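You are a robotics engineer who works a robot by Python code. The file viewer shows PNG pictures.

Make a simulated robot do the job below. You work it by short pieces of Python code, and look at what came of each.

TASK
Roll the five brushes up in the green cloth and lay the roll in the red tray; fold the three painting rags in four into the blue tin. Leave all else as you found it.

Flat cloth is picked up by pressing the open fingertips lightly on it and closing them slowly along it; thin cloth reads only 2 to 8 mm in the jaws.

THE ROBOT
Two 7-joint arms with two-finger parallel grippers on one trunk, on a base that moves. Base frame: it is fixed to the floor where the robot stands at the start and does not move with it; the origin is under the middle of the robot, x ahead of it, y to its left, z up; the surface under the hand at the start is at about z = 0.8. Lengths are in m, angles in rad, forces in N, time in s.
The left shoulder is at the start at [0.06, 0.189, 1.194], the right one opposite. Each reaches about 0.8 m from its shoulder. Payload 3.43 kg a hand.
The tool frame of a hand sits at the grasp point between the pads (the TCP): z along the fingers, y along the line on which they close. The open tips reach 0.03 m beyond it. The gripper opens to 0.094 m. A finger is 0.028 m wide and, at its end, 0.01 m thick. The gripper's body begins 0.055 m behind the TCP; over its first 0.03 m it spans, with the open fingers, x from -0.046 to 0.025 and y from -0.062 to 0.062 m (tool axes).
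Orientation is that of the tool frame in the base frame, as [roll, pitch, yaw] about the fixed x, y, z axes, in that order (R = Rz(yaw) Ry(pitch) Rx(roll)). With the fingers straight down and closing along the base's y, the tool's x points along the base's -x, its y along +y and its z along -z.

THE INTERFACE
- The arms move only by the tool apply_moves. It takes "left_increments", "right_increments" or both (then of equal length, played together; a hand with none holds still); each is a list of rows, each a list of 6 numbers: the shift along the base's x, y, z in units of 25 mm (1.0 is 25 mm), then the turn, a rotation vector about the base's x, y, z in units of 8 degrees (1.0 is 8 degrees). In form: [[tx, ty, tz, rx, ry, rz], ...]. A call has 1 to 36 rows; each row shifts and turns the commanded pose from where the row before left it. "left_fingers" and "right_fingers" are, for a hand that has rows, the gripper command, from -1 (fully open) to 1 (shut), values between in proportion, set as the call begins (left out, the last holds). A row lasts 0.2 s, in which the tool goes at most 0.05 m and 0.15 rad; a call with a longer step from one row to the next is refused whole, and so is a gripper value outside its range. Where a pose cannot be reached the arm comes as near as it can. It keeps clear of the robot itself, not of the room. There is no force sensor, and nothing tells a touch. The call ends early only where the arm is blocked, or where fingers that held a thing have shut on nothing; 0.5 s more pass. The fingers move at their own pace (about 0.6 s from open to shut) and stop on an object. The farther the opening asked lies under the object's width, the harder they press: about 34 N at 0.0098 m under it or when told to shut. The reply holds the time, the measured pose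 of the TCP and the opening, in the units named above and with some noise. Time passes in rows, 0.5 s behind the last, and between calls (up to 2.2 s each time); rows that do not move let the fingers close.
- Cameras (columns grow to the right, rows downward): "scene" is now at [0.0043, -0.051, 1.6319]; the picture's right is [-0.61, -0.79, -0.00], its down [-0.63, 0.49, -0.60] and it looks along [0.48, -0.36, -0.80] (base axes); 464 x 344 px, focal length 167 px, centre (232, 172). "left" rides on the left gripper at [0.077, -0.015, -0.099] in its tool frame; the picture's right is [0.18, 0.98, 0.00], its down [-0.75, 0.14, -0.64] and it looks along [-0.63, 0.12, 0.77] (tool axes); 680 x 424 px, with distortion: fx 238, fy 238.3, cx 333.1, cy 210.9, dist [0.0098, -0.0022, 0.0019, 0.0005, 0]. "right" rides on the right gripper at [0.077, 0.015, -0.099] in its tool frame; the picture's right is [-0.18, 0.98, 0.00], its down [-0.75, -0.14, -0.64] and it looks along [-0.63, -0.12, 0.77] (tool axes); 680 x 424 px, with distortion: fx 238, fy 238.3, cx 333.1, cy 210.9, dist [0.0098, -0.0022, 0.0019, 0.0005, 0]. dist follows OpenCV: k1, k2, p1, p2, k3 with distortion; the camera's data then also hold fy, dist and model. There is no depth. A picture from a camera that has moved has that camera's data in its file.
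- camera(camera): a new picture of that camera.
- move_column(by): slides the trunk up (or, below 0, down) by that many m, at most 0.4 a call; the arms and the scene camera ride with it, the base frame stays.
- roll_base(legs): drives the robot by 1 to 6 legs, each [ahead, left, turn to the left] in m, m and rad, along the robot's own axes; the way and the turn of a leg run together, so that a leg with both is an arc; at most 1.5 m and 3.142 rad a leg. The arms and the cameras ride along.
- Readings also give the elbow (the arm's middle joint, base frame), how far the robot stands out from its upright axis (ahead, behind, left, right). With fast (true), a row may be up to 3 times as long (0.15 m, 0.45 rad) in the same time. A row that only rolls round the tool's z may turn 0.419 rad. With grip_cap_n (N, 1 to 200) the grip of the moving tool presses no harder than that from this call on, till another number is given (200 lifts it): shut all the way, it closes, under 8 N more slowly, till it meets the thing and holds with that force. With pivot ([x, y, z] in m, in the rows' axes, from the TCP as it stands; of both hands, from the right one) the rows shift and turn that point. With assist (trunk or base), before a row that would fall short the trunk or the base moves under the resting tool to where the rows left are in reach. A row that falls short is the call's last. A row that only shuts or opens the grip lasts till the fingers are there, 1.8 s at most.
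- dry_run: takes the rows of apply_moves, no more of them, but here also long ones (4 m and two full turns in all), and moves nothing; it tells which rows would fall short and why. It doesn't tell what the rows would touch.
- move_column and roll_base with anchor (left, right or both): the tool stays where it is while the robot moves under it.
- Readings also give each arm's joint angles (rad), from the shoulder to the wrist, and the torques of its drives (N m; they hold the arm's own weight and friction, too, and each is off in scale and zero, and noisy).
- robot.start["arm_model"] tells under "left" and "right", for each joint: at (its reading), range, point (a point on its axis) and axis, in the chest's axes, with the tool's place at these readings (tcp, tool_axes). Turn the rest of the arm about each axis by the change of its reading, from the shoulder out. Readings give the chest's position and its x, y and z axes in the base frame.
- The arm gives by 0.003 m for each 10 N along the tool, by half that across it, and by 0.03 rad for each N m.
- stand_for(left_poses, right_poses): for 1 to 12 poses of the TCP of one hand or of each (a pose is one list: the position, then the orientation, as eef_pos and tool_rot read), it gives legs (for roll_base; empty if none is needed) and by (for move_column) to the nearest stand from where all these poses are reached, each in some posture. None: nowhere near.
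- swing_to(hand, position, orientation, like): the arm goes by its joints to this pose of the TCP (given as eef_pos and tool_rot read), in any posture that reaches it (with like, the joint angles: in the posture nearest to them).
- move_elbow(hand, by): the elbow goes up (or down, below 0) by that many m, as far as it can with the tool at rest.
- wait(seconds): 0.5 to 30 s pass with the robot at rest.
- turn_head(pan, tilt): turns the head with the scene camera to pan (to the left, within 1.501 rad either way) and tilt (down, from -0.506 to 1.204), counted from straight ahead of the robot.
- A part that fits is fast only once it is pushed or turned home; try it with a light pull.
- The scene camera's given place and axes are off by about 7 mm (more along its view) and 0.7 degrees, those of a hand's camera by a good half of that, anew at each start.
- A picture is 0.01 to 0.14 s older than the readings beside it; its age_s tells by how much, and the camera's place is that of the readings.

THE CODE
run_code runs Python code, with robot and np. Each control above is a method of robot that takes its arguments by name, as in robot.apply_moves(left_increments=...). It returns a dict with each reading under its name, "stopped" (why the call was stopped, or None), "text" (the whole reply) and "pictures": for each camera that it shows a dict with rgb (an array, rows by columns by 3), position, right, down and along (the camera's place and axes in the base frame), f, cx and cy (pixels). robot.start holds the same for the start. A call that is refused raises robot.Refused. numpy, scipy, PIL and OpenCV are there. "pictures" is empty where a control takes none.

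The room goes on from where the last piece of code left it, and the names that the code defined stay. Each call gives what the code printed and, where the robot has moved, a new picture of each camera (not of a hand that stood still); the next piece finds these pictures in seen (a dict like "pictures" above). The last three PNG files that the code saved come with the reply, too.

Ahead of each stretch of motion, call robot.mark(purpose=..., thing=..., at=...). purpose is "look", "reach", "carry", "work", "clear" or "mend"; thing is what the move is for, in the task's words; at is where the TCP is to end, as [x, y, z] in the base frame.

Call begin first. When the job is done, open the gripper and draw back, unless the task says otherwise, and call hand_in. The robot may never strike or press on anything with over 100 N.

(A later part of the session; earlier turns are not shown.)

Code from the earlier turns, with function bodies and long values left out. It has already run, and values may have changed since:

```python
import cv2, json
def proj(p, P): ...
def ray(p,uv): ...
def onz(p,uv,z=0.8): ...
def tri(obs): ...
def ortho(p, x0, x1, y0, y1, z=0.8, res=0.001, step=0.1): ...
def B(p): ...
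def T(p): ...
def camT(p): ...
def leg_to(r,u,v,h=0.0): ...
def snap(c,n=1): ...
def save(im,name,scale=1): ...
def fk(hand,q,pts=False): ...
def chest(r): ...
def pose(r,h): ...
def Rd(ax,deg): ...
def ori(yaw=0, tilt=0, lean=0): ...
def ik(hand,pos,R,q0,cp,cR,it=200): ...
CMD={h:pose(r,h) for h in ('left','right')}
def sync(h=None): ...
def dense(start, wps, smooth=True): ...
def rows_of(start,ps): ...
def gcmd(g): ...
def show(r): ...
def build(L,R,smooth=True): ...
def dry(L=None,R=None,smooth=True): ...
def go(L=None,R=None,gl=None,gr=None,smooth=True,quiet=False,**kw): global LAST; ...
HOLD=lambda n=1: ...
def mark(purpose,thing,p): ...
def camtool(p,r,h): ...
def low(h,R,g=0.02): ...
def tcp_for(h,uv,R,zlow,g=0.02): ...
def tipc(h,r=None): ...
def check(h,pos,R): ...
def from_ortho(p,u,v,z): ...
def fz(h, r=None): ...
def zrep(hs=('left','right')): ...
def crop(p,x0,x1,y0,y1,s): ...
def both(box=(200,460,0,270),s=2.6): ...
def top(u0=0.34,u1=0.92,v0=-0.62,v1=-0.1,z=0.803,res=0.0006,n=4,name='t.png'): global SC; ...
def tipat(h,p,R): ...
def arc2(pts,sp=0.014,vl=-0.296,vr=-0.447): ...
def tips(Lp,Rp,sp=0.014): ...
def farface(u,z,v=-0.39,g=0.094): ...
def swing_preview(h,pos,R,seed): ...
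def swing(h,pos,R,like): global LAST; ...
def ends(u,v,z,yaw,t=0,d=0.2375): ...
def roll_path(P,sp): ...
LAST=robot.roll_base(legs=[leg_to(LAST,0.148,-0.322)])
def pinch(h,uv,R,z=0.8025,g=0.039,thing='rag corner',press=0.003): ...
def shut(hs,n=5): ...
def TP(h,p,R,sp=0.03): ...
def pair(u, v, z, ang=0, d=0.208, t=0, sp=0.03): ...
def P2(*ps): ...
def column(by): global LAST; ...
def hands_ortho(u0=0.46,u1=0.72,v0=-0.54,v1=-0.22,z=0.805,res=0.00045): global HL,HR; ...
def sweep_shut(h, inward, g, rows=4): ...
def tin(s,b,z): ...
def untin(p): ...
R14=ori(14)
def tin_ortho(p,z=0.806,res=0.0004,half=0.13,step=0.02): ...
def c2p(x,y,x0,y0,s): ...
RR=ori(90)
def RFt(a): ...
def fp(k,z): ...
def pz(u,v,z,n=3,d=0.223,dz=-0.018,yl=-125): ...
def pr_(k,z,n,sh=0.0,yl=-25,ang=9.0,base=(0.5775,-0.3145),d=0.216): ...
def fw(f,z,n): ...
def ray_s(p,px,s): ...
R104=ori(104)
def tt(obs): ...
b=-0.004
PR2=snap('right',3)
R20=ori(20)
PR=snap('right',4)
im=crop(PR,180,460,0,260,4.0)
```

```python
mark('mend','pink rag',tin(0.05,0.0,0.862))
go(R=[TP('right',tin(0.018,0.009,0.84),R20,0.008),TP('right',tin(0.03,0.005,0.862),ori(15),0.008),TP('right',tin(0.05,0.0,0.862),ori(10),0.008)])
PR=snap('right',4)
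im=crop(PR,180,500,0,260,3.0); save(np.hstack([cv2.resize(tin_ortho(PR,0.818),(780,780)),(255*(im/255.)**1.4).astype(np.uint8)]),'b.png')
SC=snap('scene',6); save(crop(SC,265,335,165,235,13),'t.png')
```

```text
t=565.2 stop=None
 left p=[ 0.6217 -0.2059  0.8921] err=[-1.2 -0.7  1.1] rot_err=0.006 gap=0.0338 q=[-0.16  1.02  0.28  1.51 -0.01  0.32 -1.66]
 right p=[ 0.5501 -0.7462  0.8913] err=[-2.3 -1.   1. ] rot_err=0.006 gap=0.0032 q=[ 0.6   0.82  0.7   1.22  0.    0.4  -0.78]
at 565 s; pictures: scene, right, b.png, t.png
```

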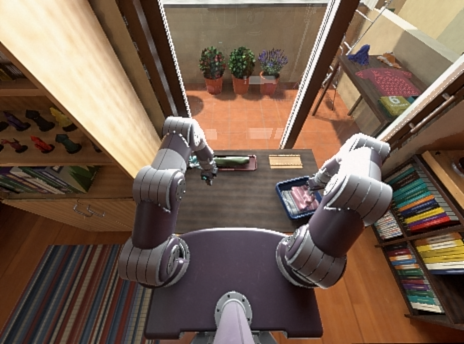

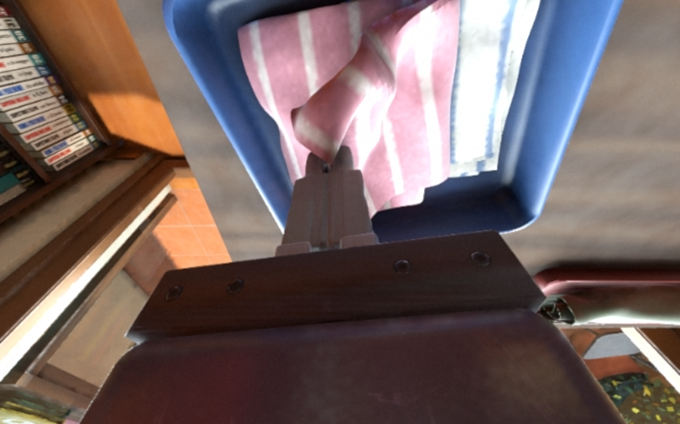

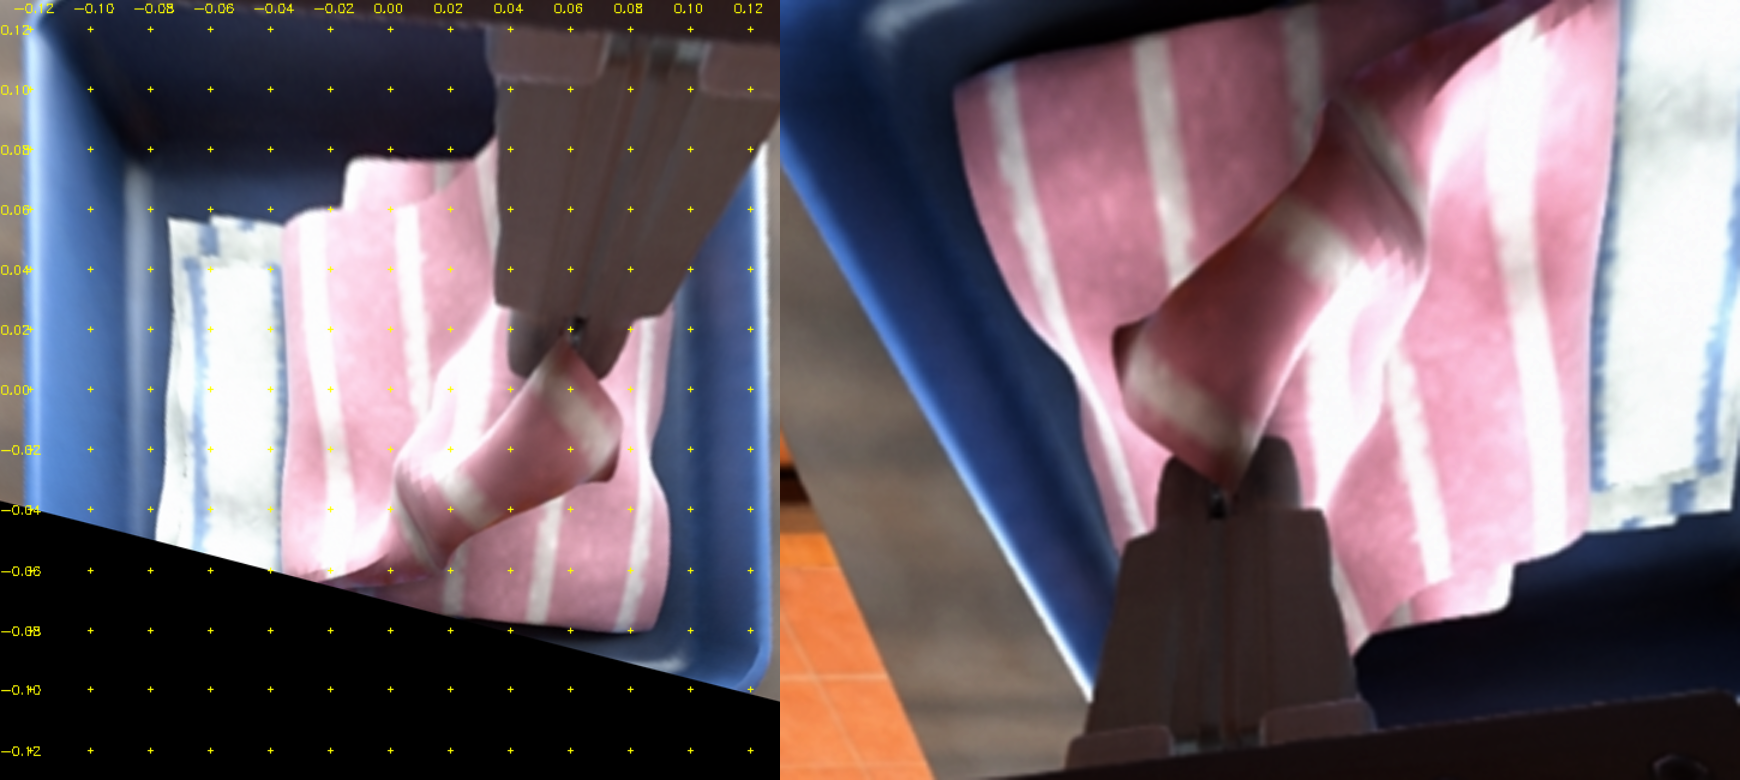

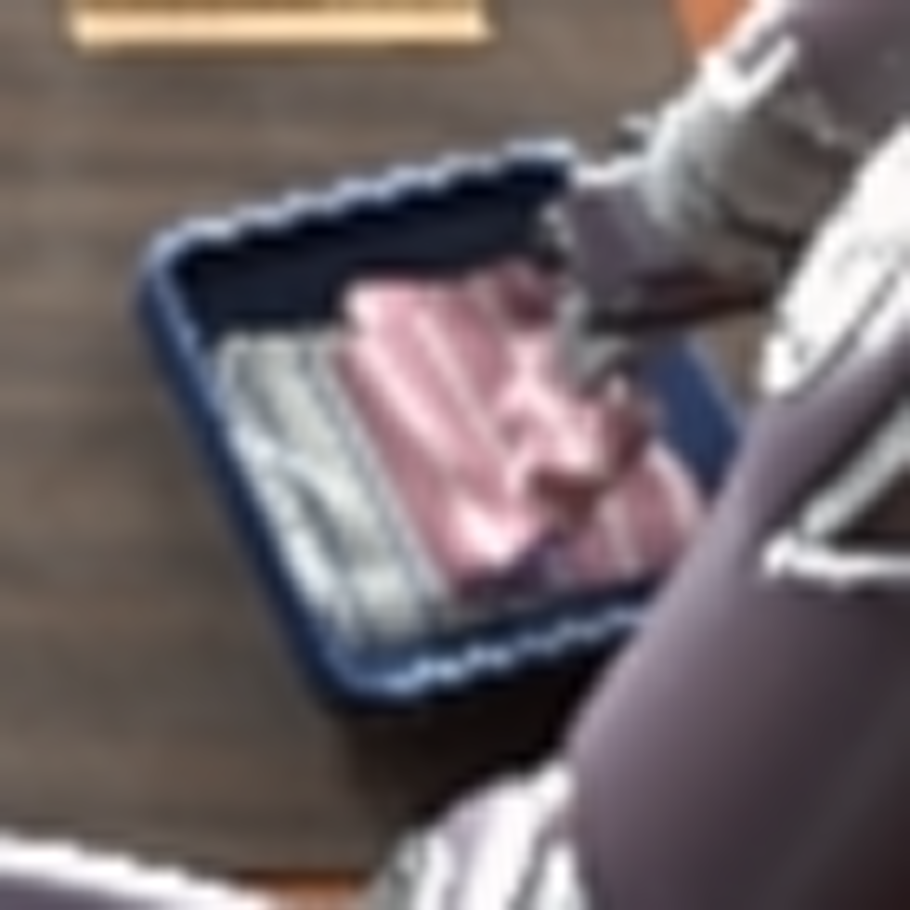

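```python
R10=ori(10)
mark('mend','pink rag',tin(0.072,-0.017,0.828))
go(R=[TP('right',tin(0.062,-0.026,0.853),R10,0.009),TP('right',tin(0.073,-0.024,0.838),R10,0.007),TP('right',tin(0.073,-0.017,0.828),R10,0.006)])
PR=snap('right',4)
im=crop(PR,180,500,0,260,3.0); save(np.hstack([cv2.resize(tin_ortho(PR,0.818),(780,780)),(255*(im/255.)**1.4).astype(np.uint8)]),'b.png')
SC=snap('scene',6); save(crop(SC,265,335,165,235,13),'t.png')
```

```text
t=567.8 stop=None
 left p=[ 0.6217 -0.2059  0.8921] err=[-1.2 -0.7  1.1] rot_err=0.006 gap=0.0338 q=[-0.16  1.02  0.28  1.51 -0.01  0.32 -1.66]
 right p=[ 0.5394 -0.773   0.8576] err=[-2.1 -1.4  1.3] rot_err=0.007 gap=0.0032 q=[ 0.66  0.94  0.68  1.13  0.    0.39 -0.84]
at 568 s; pictures: scene, right, b.png, t.png
```

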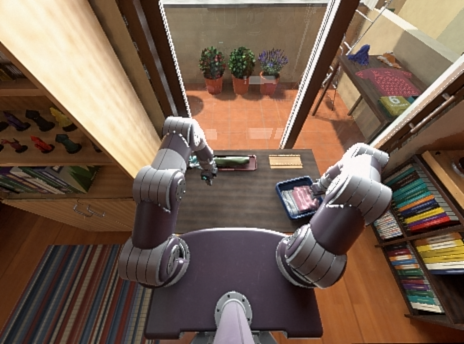

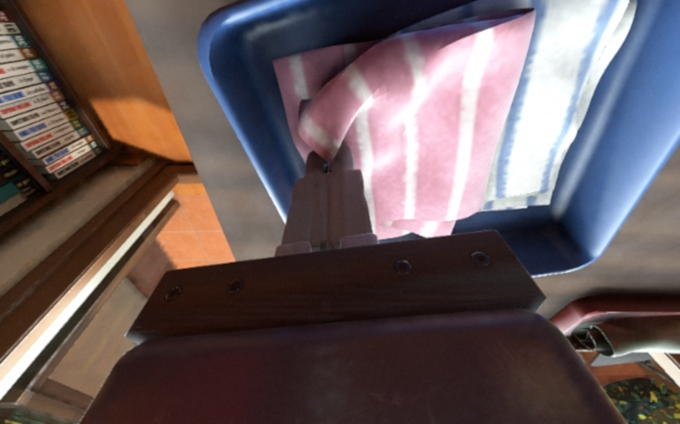

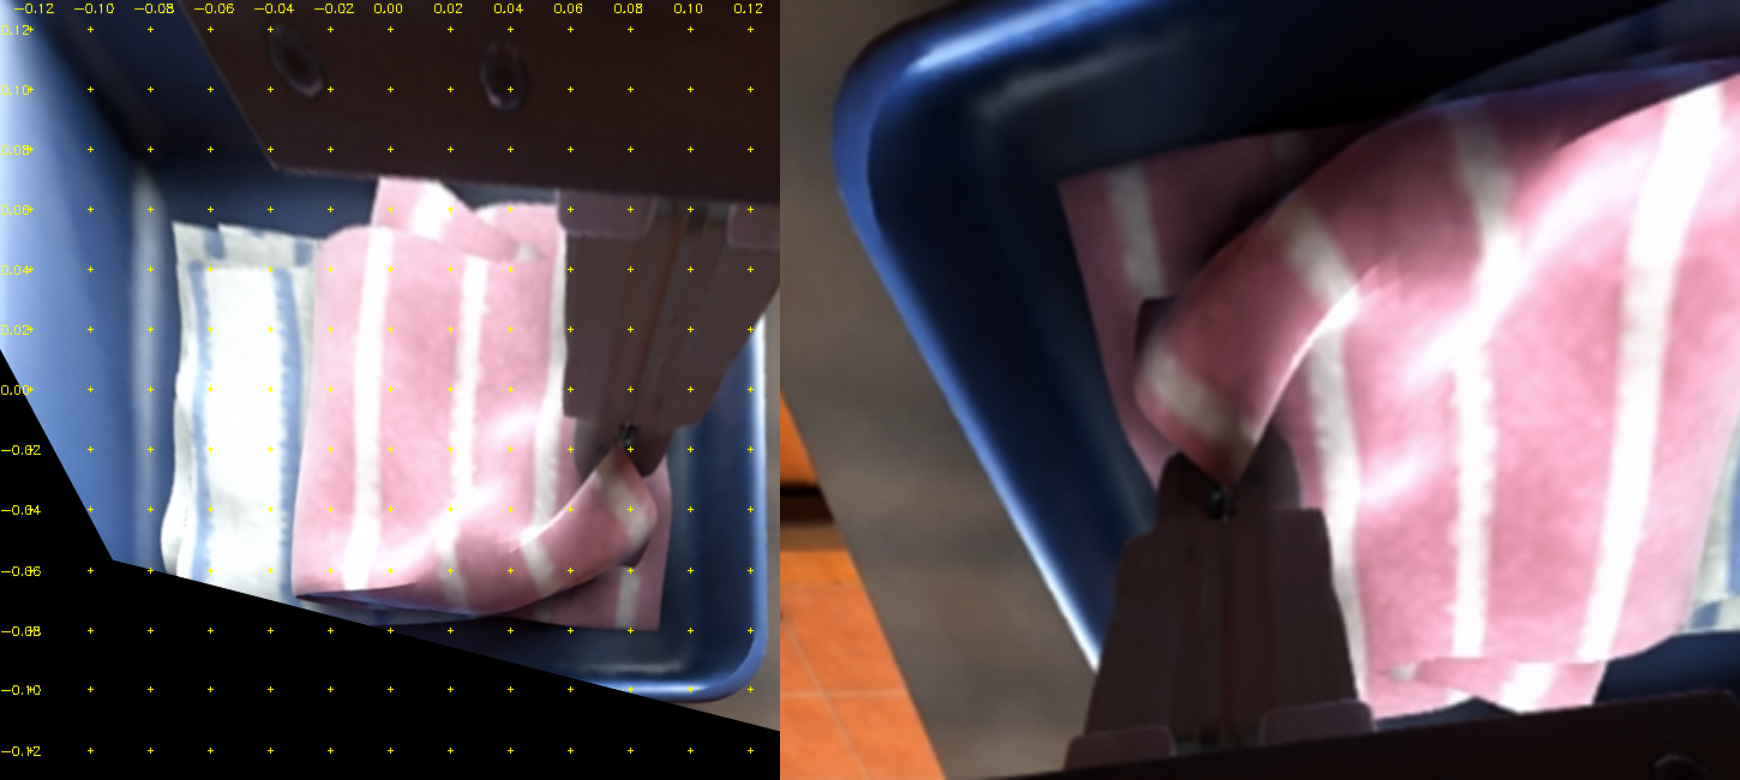

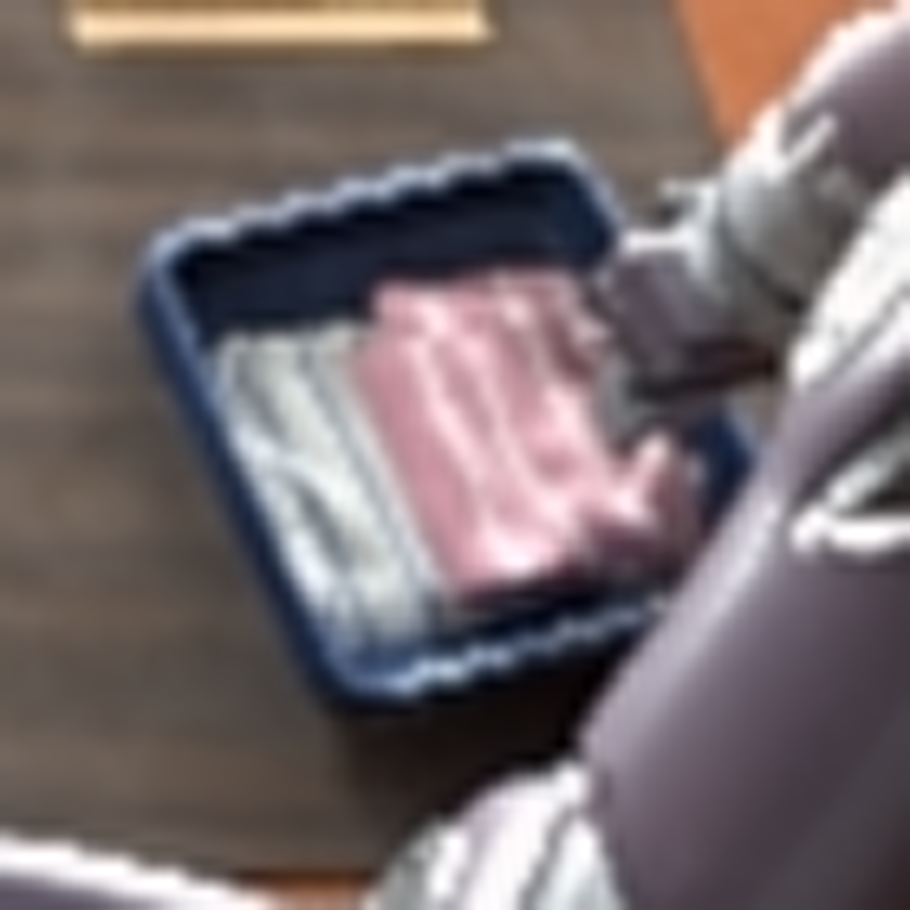

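```python
mark('clear','pink rag',tin(0.04,0.0,0.90))
go(R=[TP('right',tin(0.070,-0.015,0.824),R10,2)],quiet=True)
go(R=HOLD(2),gr=0.024,quiet=True,grip_cap_n=200)
go(R=[TP('right',tin(0.068,-0.015,0.85),R10,0.01),TP('right',tin(0.03,-0.02,0.91),R14,0.02)])
PR=snap('right',4)
im=crop(PR,180,500,0,260,3.0); save(np.hstack([cv2.resize(tin_ortho(PR,0.818),(780,780)),(255*(im/255.)**1.4).astype(np.uint8)]),'b.png')
SC=snap('scene',6); save(crop(SC,265,335,165,235,13),'t.png')
```

```text
t=575.9 stop=None
 left p=[ 0.6218 -0.2058  0.892 ] err=[-1.1 -0.7  1. ] rot_err=0.006 gap=0.0338 q=[-0.16  1.02  0.28  1.51 -0.01  0.33 -1.66]
 right p=[ 0.5265 -0.7318  0.9401] err=[-1.6 -1.6  1.8] rot_err=0.006 gap=0.0245 q=[ 0.6   0.59  0.75  1.41 -0.    0.38 -0.83]
at 576 s; pictures: scene, right, b.png, t.png
```

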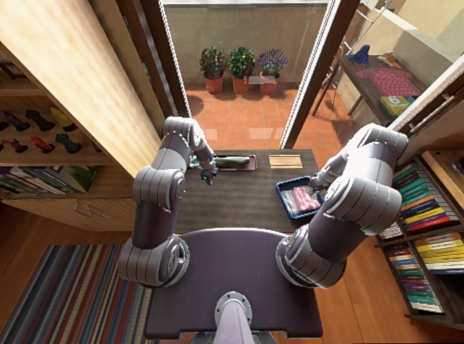

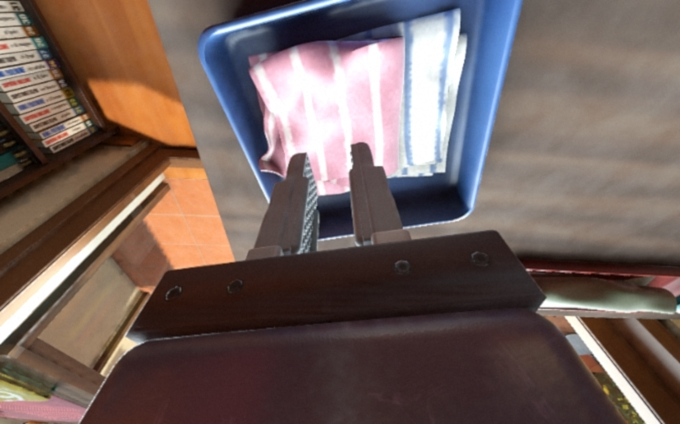

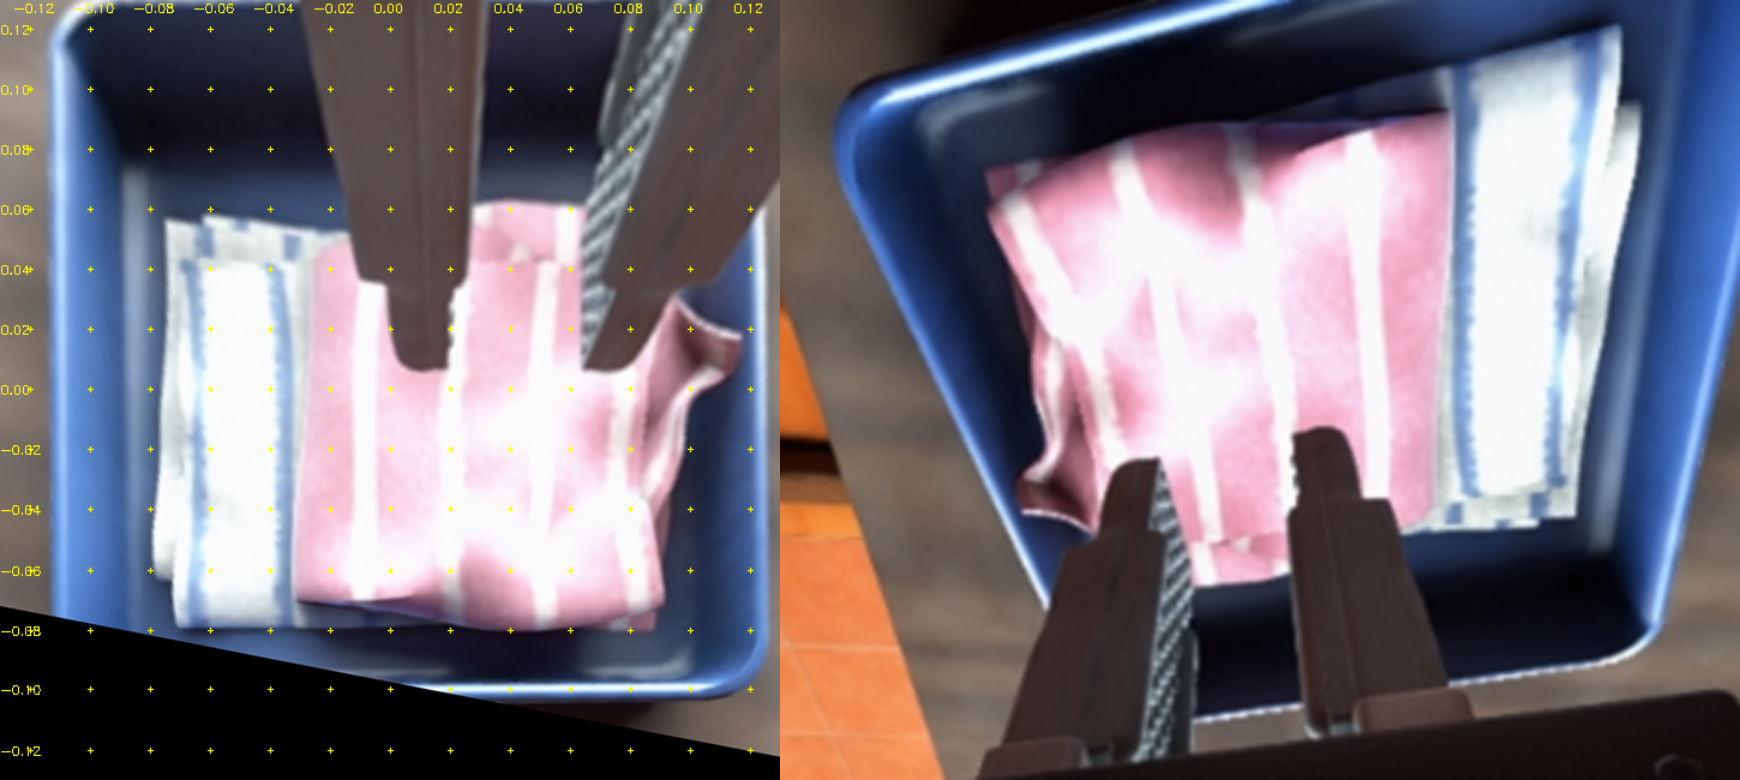

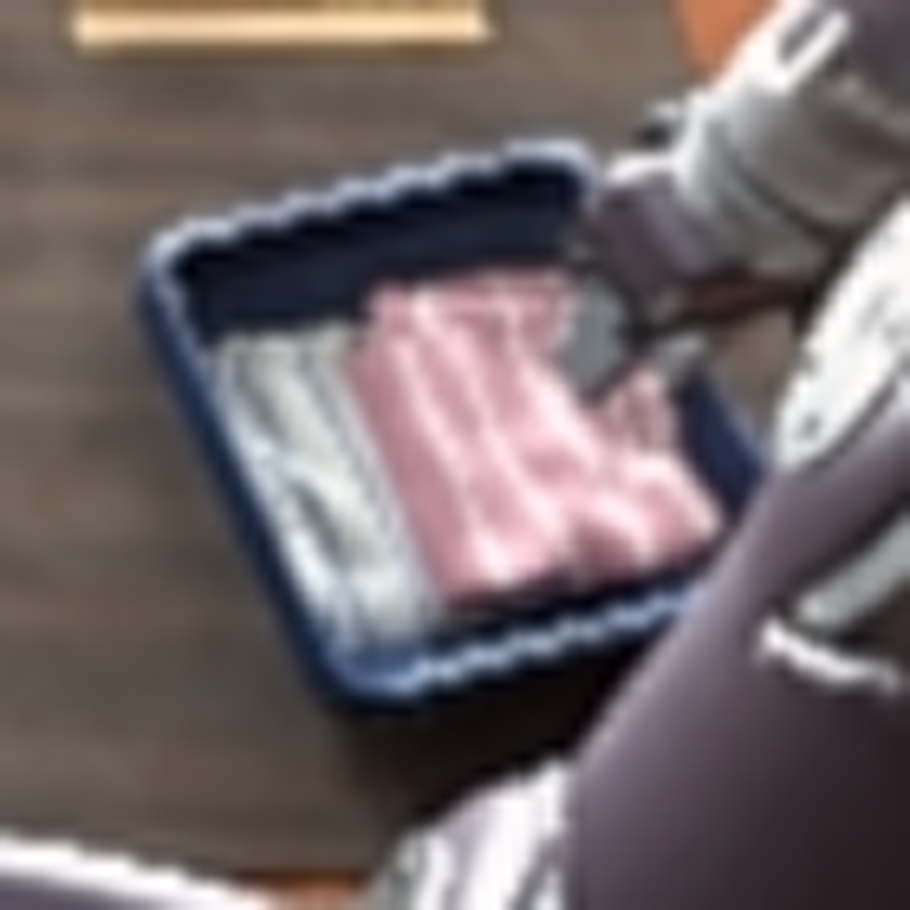

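```python
Rl=ori(-150,8)
pl=(0.735,-0.10,0.93)
print(check('left',tipat('left',pl,Rl),Rl))
for y in (-90,-60,-30,0):
    Rq=ori(y,8); print(y,check('left',tipat('left',pl,Rq),Rq))
top(0.6,0.92,-0.3,0.12,res=0.0005,n=6)
```

```text
(array([ 0.07,  1.07,  0.13,  1.3 ,  0.02,  0.5 , -2.7 ]), np.float64(0.0001))
-90 (array([ 0.06,  1.08,  0.13,  1.28,  0.02,  0.52, -1.64]), np.float64(0.0))
-60 (array([ 0.06,  1.09,  0.12,  1.26,  0.02,  0.53, -1.12]), np.float64(0.0))
-30 (array([ 0.07,  1.1 ,  0.11,  1.26,  0.02,  0.54, -0.6 ]), np.float64(0.0001))
0 (array([ 0.07,  1.11,  0.1 ,  1.26,  0.02,  0.54, -0.08]), np.float64(0.0))
at 576 s; pictures: t.png
```

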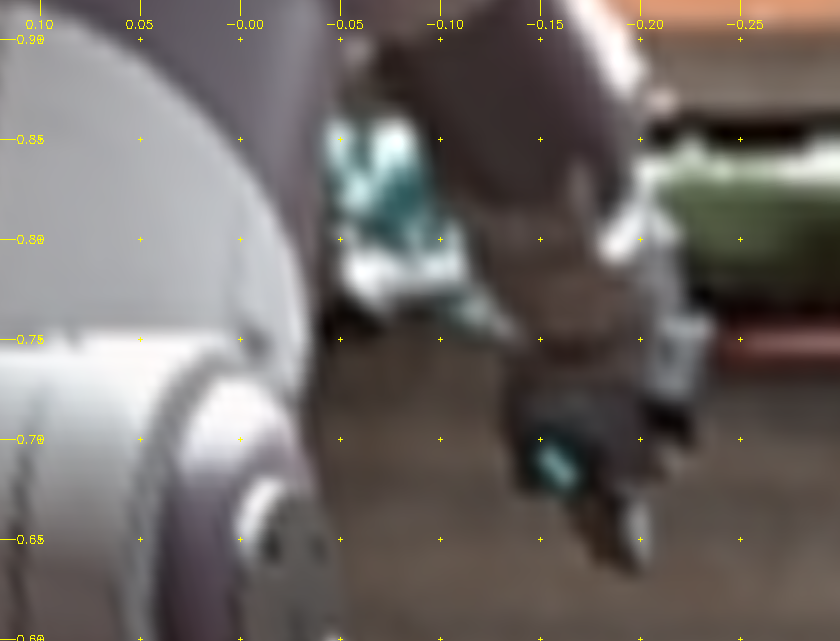

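```python
Rl=ori(-25,5); pl=(0.74,-0.085,0.93)
mark('reach','teal rag',pl)
L=[TP('left',(0.66,-0.16,0.91),ori(-75,2),8),TP('left',pl,Rl,10)]
R=[TP('right',(0.55,-0.62,0.94),ori(45),8),TP('right',(0.58,-0.46,0.93),RR,10)]
go(L=L,R=R,gl=0.046,gr=0.046)
PL=snap('left',5)
save(ortho(PL,0.66,0.92,-0.2,0.1,z=0.81,res=0.0003,step=0.02),'a.png')
```

```text
t=580.8 stop=None
 left p=[ 0.7414 -0.0876  0.9565] err=[-1.   0.3  0.2] rot_err=0.007 gap=0.0461 q=[ 0.09  1.14  0.1   1.16  0.    0.66 -0.53]
 right p=[ 0.5777 -0.4554  0.9602] err=[-2.9 -0.7  1.9] rot_err=0.003 gap=0.0464 q=[-0.16  0.51  0.75  1.49 -0.01  0.38 -1.4 ]
at 581 s; pictures: scene, right, left, a.png
```

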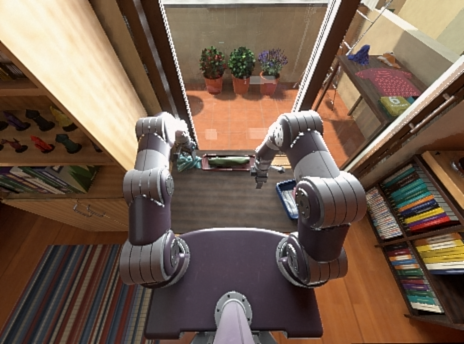

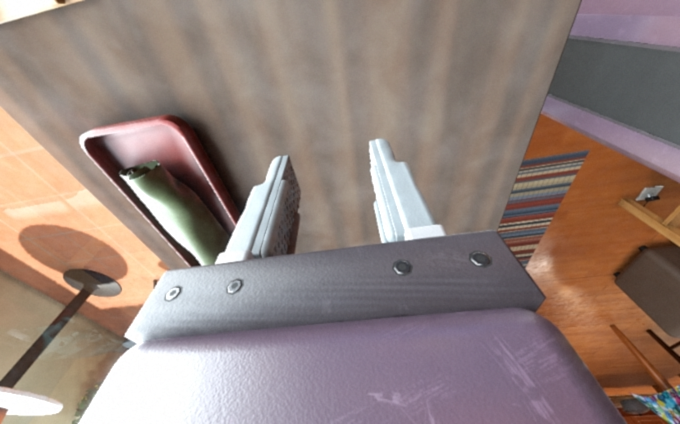

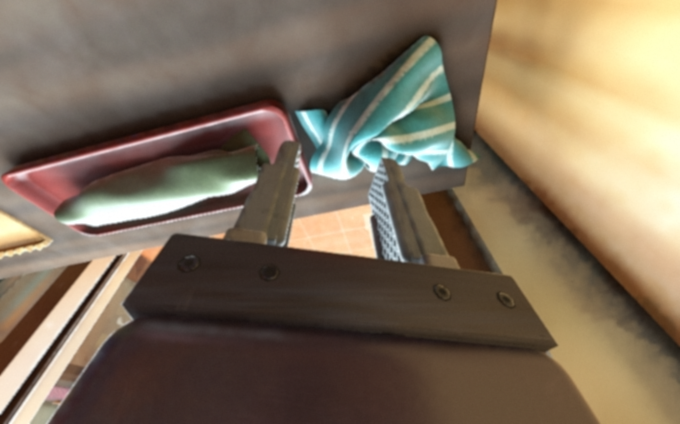

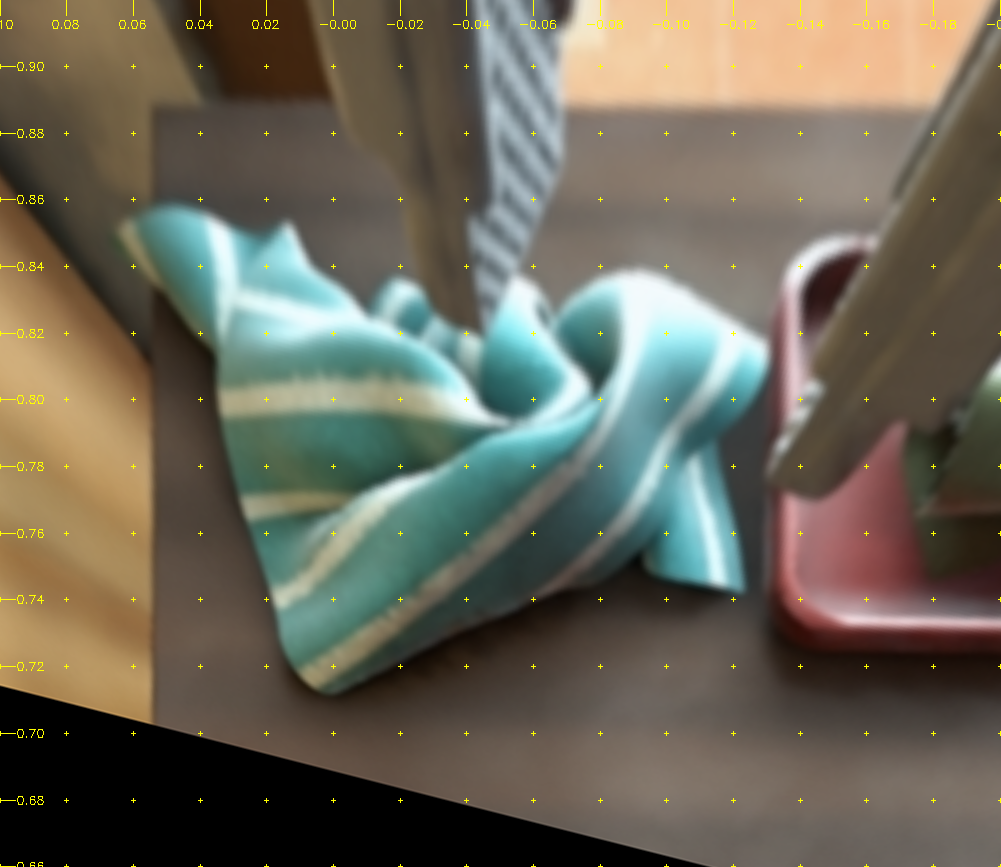

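```python
Rl=ori(85,6); pl=(0.755,-0.108,0.862)
print(check('left',tipat('left',(0.76,-0.11,0.804),Rl),Rl))
mark('reach','teal rag',pl)
go(L=[TP('left',(0.748,-0.098,0.90),ori(30,6),7),TP('left',pl,Rl,7)],gl=0.036)
PL2=snap('left',5)
save(np.hstack([ortho(PL,0.70,0.86,-0.16,0.0,z=0.804,res=0.00025,step=0.02),ortho(PL2,0.70,0.86,-0.16,0.0,z=0.804,res=0.00025,step=0.02)]),'a.png')
print(PL['position'],PL2['position'])
```

```text
(array([0.06, 1.6 , 0.02, 0.76, 0.01, 0.66, 1.42]), np.float64(0.0))
t=584.1 stop=None
 left p=[ 0.7527 -0.1013  0.8879] err=[-0.7  1.3 -0.1] rot_err=0.008 gap=0.0356 q=[0.07 1.34 0.1  0.97 0.02 0.63 1.4 ]
 right p=[ 0.5778 -0.4554  0.9602] err=[-2.8 -0.7  1.9] rot_err=0.003 gap=0.0464 q=[-0.16  0.51  0.75  1.49 -0.01  0.38 -1.4 ]
[ 0.6573584  -0.06931107  1.0486    ] [ 0.75125915 -0.17937373  0.9876    ]
at 584 s; pictures: scene, left, a.png
```

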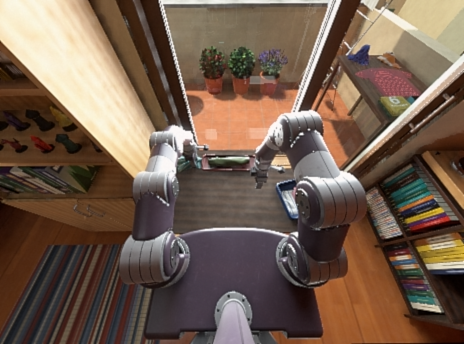

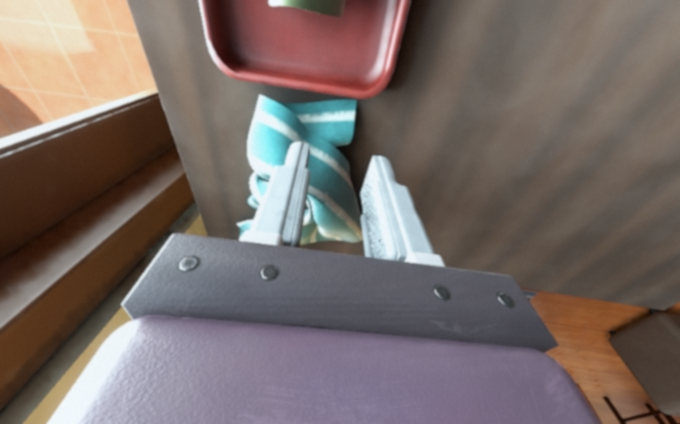

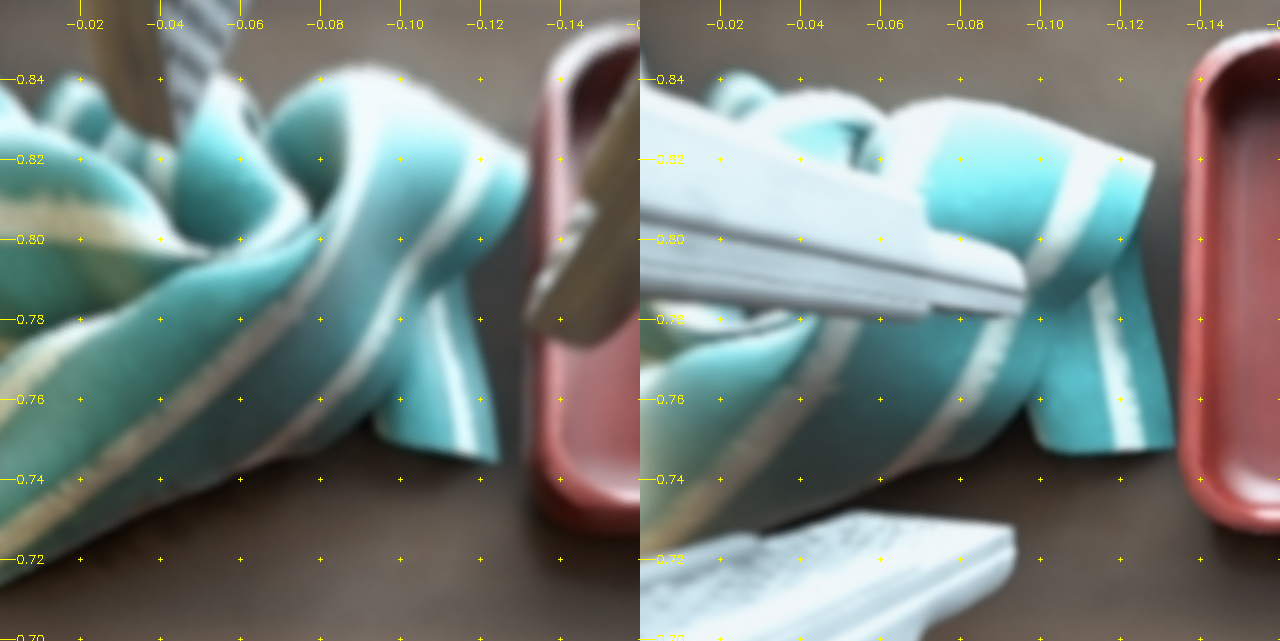

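```python
Rl=ori(88,5)
p=tcp_for('left',(0.7605,-0.116),Rl,0.8015,0.036)
print(check('left',p,Rl))
mark('reach','teal rag',p)
go(L=[(p+[0,0,0.03],Rl,0.012)],quiet=True)
PLa=snap('left',3)
go(L=[(p+[0,0,0.008],Rl,0.008),(p,Rl,0.004)])
zrep(['left'])
PLb=snap('left',3)
save(np.hstack([crop(PLa,220,440,60,260,4),crop(PLb,220,440,60,260,4)]),'a.png')
```

```text
(array([0.05, 1.61, 0.02, 0.71, 0.  , 0.7 , 1.49]), np.float64(0.0))
t=586.7 stop=None
 left p=[ 0.7585 -0.1104  0.8308] err=[-0.6  0.1  1. ] rot_err=0.005 gap=0.0356 q=[0.05 1.6  0.03 0.73 0.01 0.7  1.49]
 right p=[ 0.5776 -0.4555  0.9603] err=[-3.  -0.8  2. ] rot_err=0.003 gap=0.0464 q=[-0.16  0.51  0.75  1.49 -0.01  0.38 -1.4 ]
left low cmd 0.8022 meas 0.8032 (array([-0.55, -0.39, -0.23]), array([-13.4 ,  -7.94,  -3.52]))
at 587 s; pictures: scene, left, a.png
```

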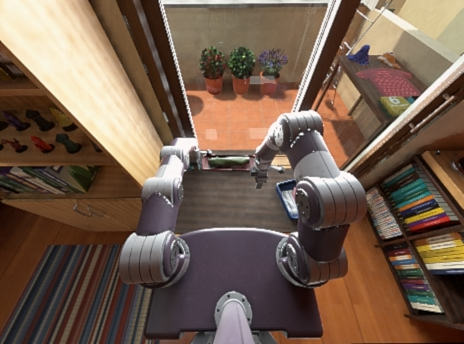

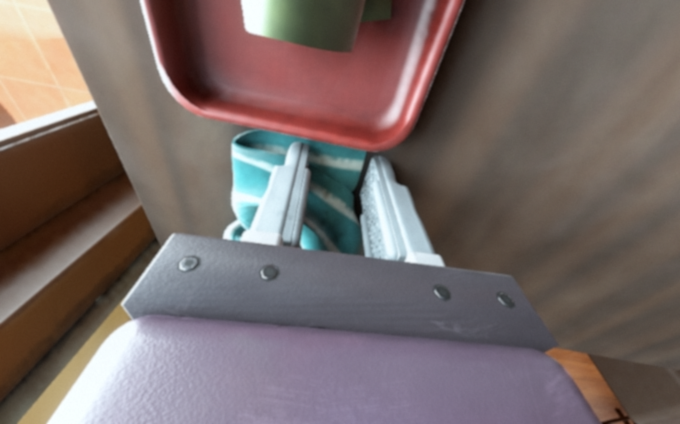

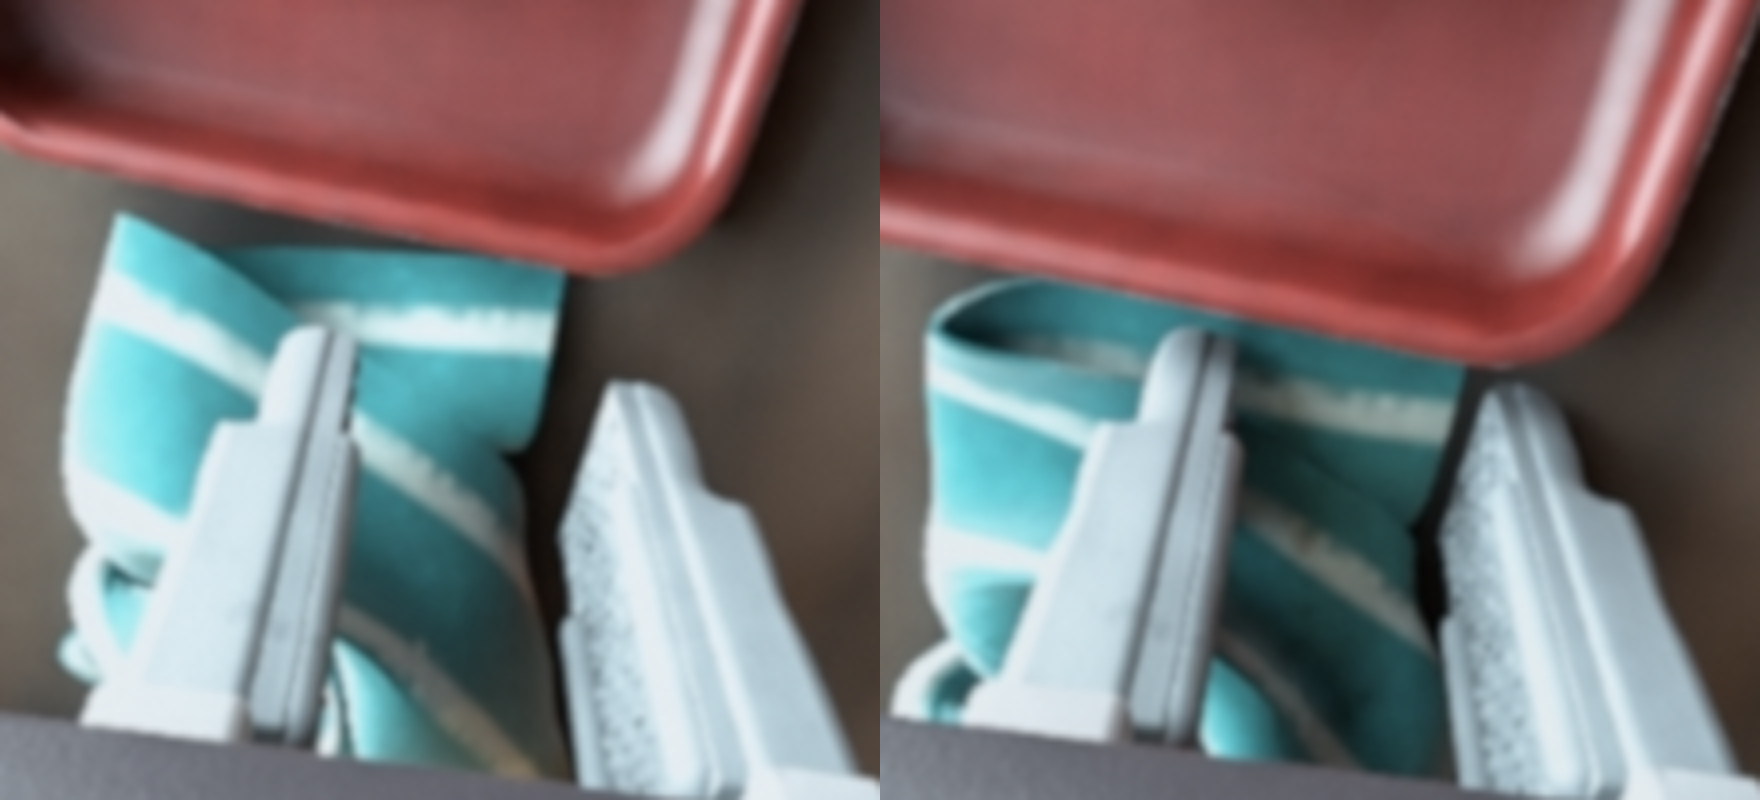

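```python
p=CMD['left'][0]+[0,0,-0.0015]
go(L=[(p,None,1)],quiet=True); zrep(['left'])
shut(['left'],5)
PLa=snap('left',3)
mark('carry','teal rag',(0.74,-0.105,0.86))
if LAST['left_finger_gap']>0.0012:
    go(L=[TP('left',(0.755,-0.112,0.83),Rl,0.008),TP('left',(0.74,-0.105,0.86),Rl,0.012)])
PLb=snap('left',3)
save(np.hstack([crop(PLa,220,440,60,260,4),crop(PLb,220,440,60,260,4)]),'a.png')
```

```text
left low cmd 0.8007 meas 0.8032 (array([-0.55, -0.39, -0.23]), array([-11.92,  -6.64,  -2.74]))
t=590.4 stop=None
 left p=[ 0.7593 -0.1097  0.8313] err=[0.2 0.8 3. ] rot_err=0.008 gap=0.0029 q=[0.05 1.61 0.02 0.71 0.01 0.71 1.49]
 right p=[ 0.5776 -0.4555  0.9599] err=[-3.  -0.8  1.6] rot_err=0.003 gap=0.0464 q=[-0.16  0.52  0.75  1.49 -0.01  0.38 -1.4 ]
t=592.2 stop=None
 left p=[ 0.7365 -0.0988  0.886 ] err=[-2.1  0.7  0. ] rot_err=0.009 gap=0.0032 q=[0.08 1.29 0.15 1.03 0.01 0.59 1.46]
 right p=[ 0.5779 -0.4553  0.9598] err=[-2.7 -0.6  1.5] rot_err=0.003 gap=0.0464 q=[-0.16  0.51  0.75  1.49 -0.01  0.38 -1.4 ]
at 592 s; pictures: scene, left, a.png
```

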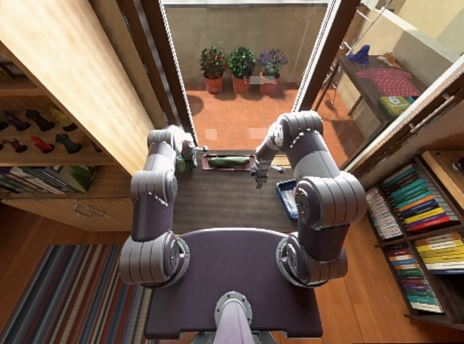

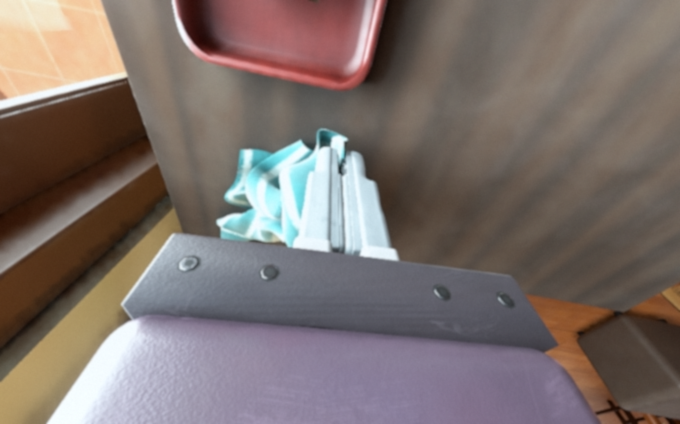

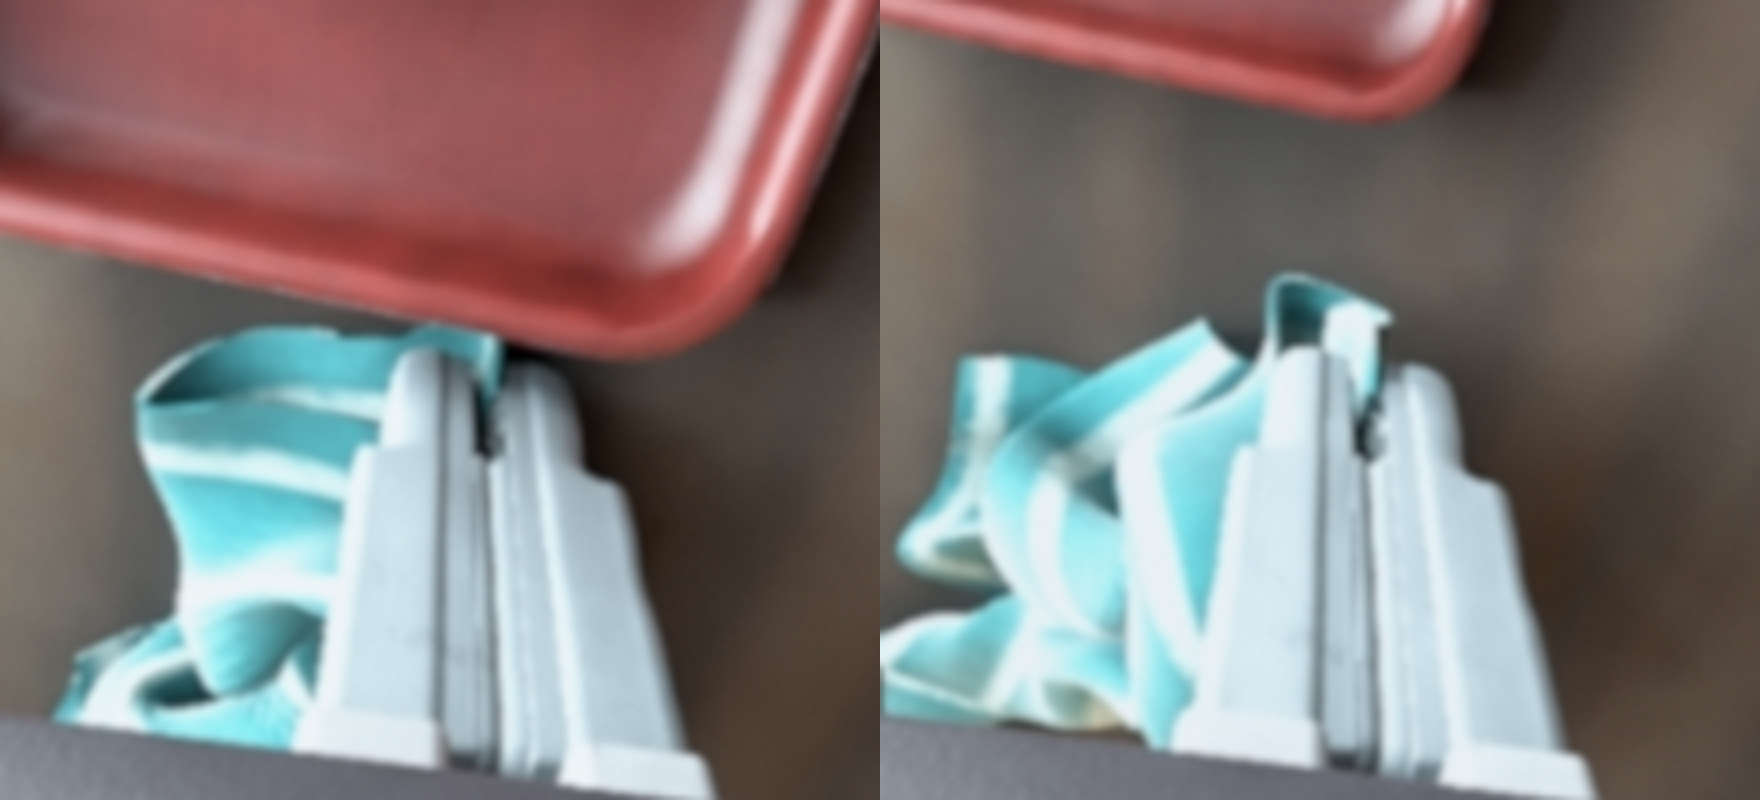

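```python
for z in (1.05,1.12,1.19):
  for uv in ((0.62,-0.2),(0.55,-0.25)):
    Rq=ori(-90,0); print(z,uv,check('left',tipat('left',(*uv,z),Rq),Rq))
print(robot.start['arm_model']['left'].keys() if isinstance(robot.start['arm_model']['left'],dict) else '')
print([j['range'] for j in robot.start['arm_model']['left']['joints']] if 'joints' in robot.start['arm_model']['left'] else robot.start['arm_model']['left'])
```

```text
1.05 (0.62, -0.2) (array([-0.17,  0.54,  0.26,  1.67, -0.  ,  0.67, -1.39]), np.float64(0.0001))
1.05 (0.55, -0.25) (array([-0.34,  0.39,  0.34,  1.87, -0.01,  0.55, -1.22]), np.float64(0.0002))
1.12 (0.62, -0.2) (array([-0.17,  0.44,  0.18,  1.66, -0.  ,  0.85, -1.39]), np.float64(0.0001))
1.12 (0.55, -0.25) (array([-0.34,  0.27,  0.24,  1.88, -0.  ,  0.75, -1.22]), np.float64(0.0003))
1.19 (0.62, -0.2) (array([-0.17,  0.43, -0.08,  1.79, -0.  ,  0.93, -1.39]), np.float64(0.0147))
1.19 (0.55, -0.25) (array([-0.34,  0.38, -0.22,  2.04, -0.  ,  0.93, -1.22]), np.float64(0.0033))
dict_keys(['at', 'range', 'point', 'axis', 'slides', 'tcp', 'tool_axes'])
{'at': [-0.65415, 0.72484, 0.31835, 1.52629, 0.00157, 0.57962, 0.65904], 'range': [[-2.25147, 2.25147], [-0.31416, 2.70526], [-0.45379, 1.65806], [0.03491, 2.56563], [-2.86234, 2.86234], [-2.00713, 0.95993], [-3.00197, 3.00197]], 'point': [[0.059, 0.1908, -0.0999], [0.0589, 0.191, 0.0001], [0.1423, 0.1271, 0.1192], [0.265, 0.0331, 0.1694], [0.3253, -0.0132, 0.1155], [0.4045, -0.0741, -0.0389], [0.4041, -0.0739, -0.1089]], 'axis': [[-0.0009, 0.0018, 1.0], [0.6085, 0.7935, -0.0009], [0.6085, 0.7935, -0.0009], [0.6085, 0.7935, -0.0009], [-0.4304, 0.331, 0.8398], [0.6075, 0.7943, -0.0017], [0.0056, -0.0021, 1.0]], 'slides': [False, False, False, False, False, False, False], 'tcp': [0.4034, -0.0737, -0.2439],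 'tool_axes': [[-1.0, -0.0061, 0.0056], [-0.0061, 1.0, 0.0021], [-0.0056, 0.0021, -1.0]]}
at 592 s; pictures: none, as the robot has not moved
```

```python
mark('carry','teal rag',(0.57,-0.28,1.19))
L=[TP('left',(0.72,-0.085,0.95),ori(45,5),6),TP('left',(0.67,-0.08,1.06),ori(-5,6),7),TP('left',(0.61,-0.13,1.17),ori(-55,10),7),TP('left',(0.57,-0.28,1.19),ori(-90,10),9)]
Rr=ori(90,0,35)
R=[TP('right',(0.58,-0.48,0.94),RR,10),TP('right',(0.57,-0.50,0.99),Rr,19)]
print(check('right',R[-1][0],Rr)); dry(L=L,R=R)
```

```text
(array([ 0.31,  0.4 ,  0.89,  1.37,  0.79,  0.87, -2.53]), np.float64(0.0003))
30 every row is in reach
at 592 s; pictures: scene
```

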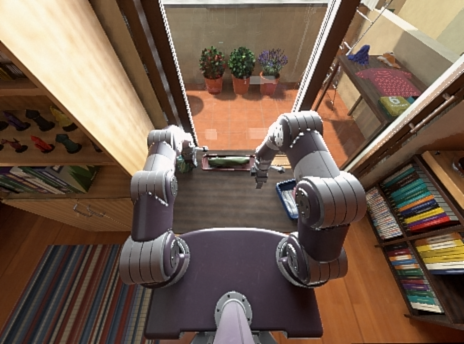

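```python
go(L=L,R=R,grip_cap_n=25)
HL=snap('left',3); HR=snap('right',3)
save(np.hstack([crop(HL,140,540,0,280,2.2),crop(HR,140,540,0,280,2.2)]),'a.png')
SC=snap('scene',5); save(crop(SC,170,290,110,240,8),'t.png')
```

```text
t=599.2 stop=None
 left p=[ 0.5634 -0.2853  1.2168] err=[-1.4  0.2  1.3] rot_err=0.006 gap=0.0029 q=[-0.44  0.16  0.18  1.84 -0.11  0.8  -1.06]
 right p=[ 0.5689 -0.5121  1.017 ] err=[-1.7 -0.3  0.8] rot_err=0.002 gap=0.0464 q=[ 0.31  0.4   0.88  1.39  0.8   0.86 -2.53]
at 600 s; pictures: scene, right, left, a.png, t.png
```

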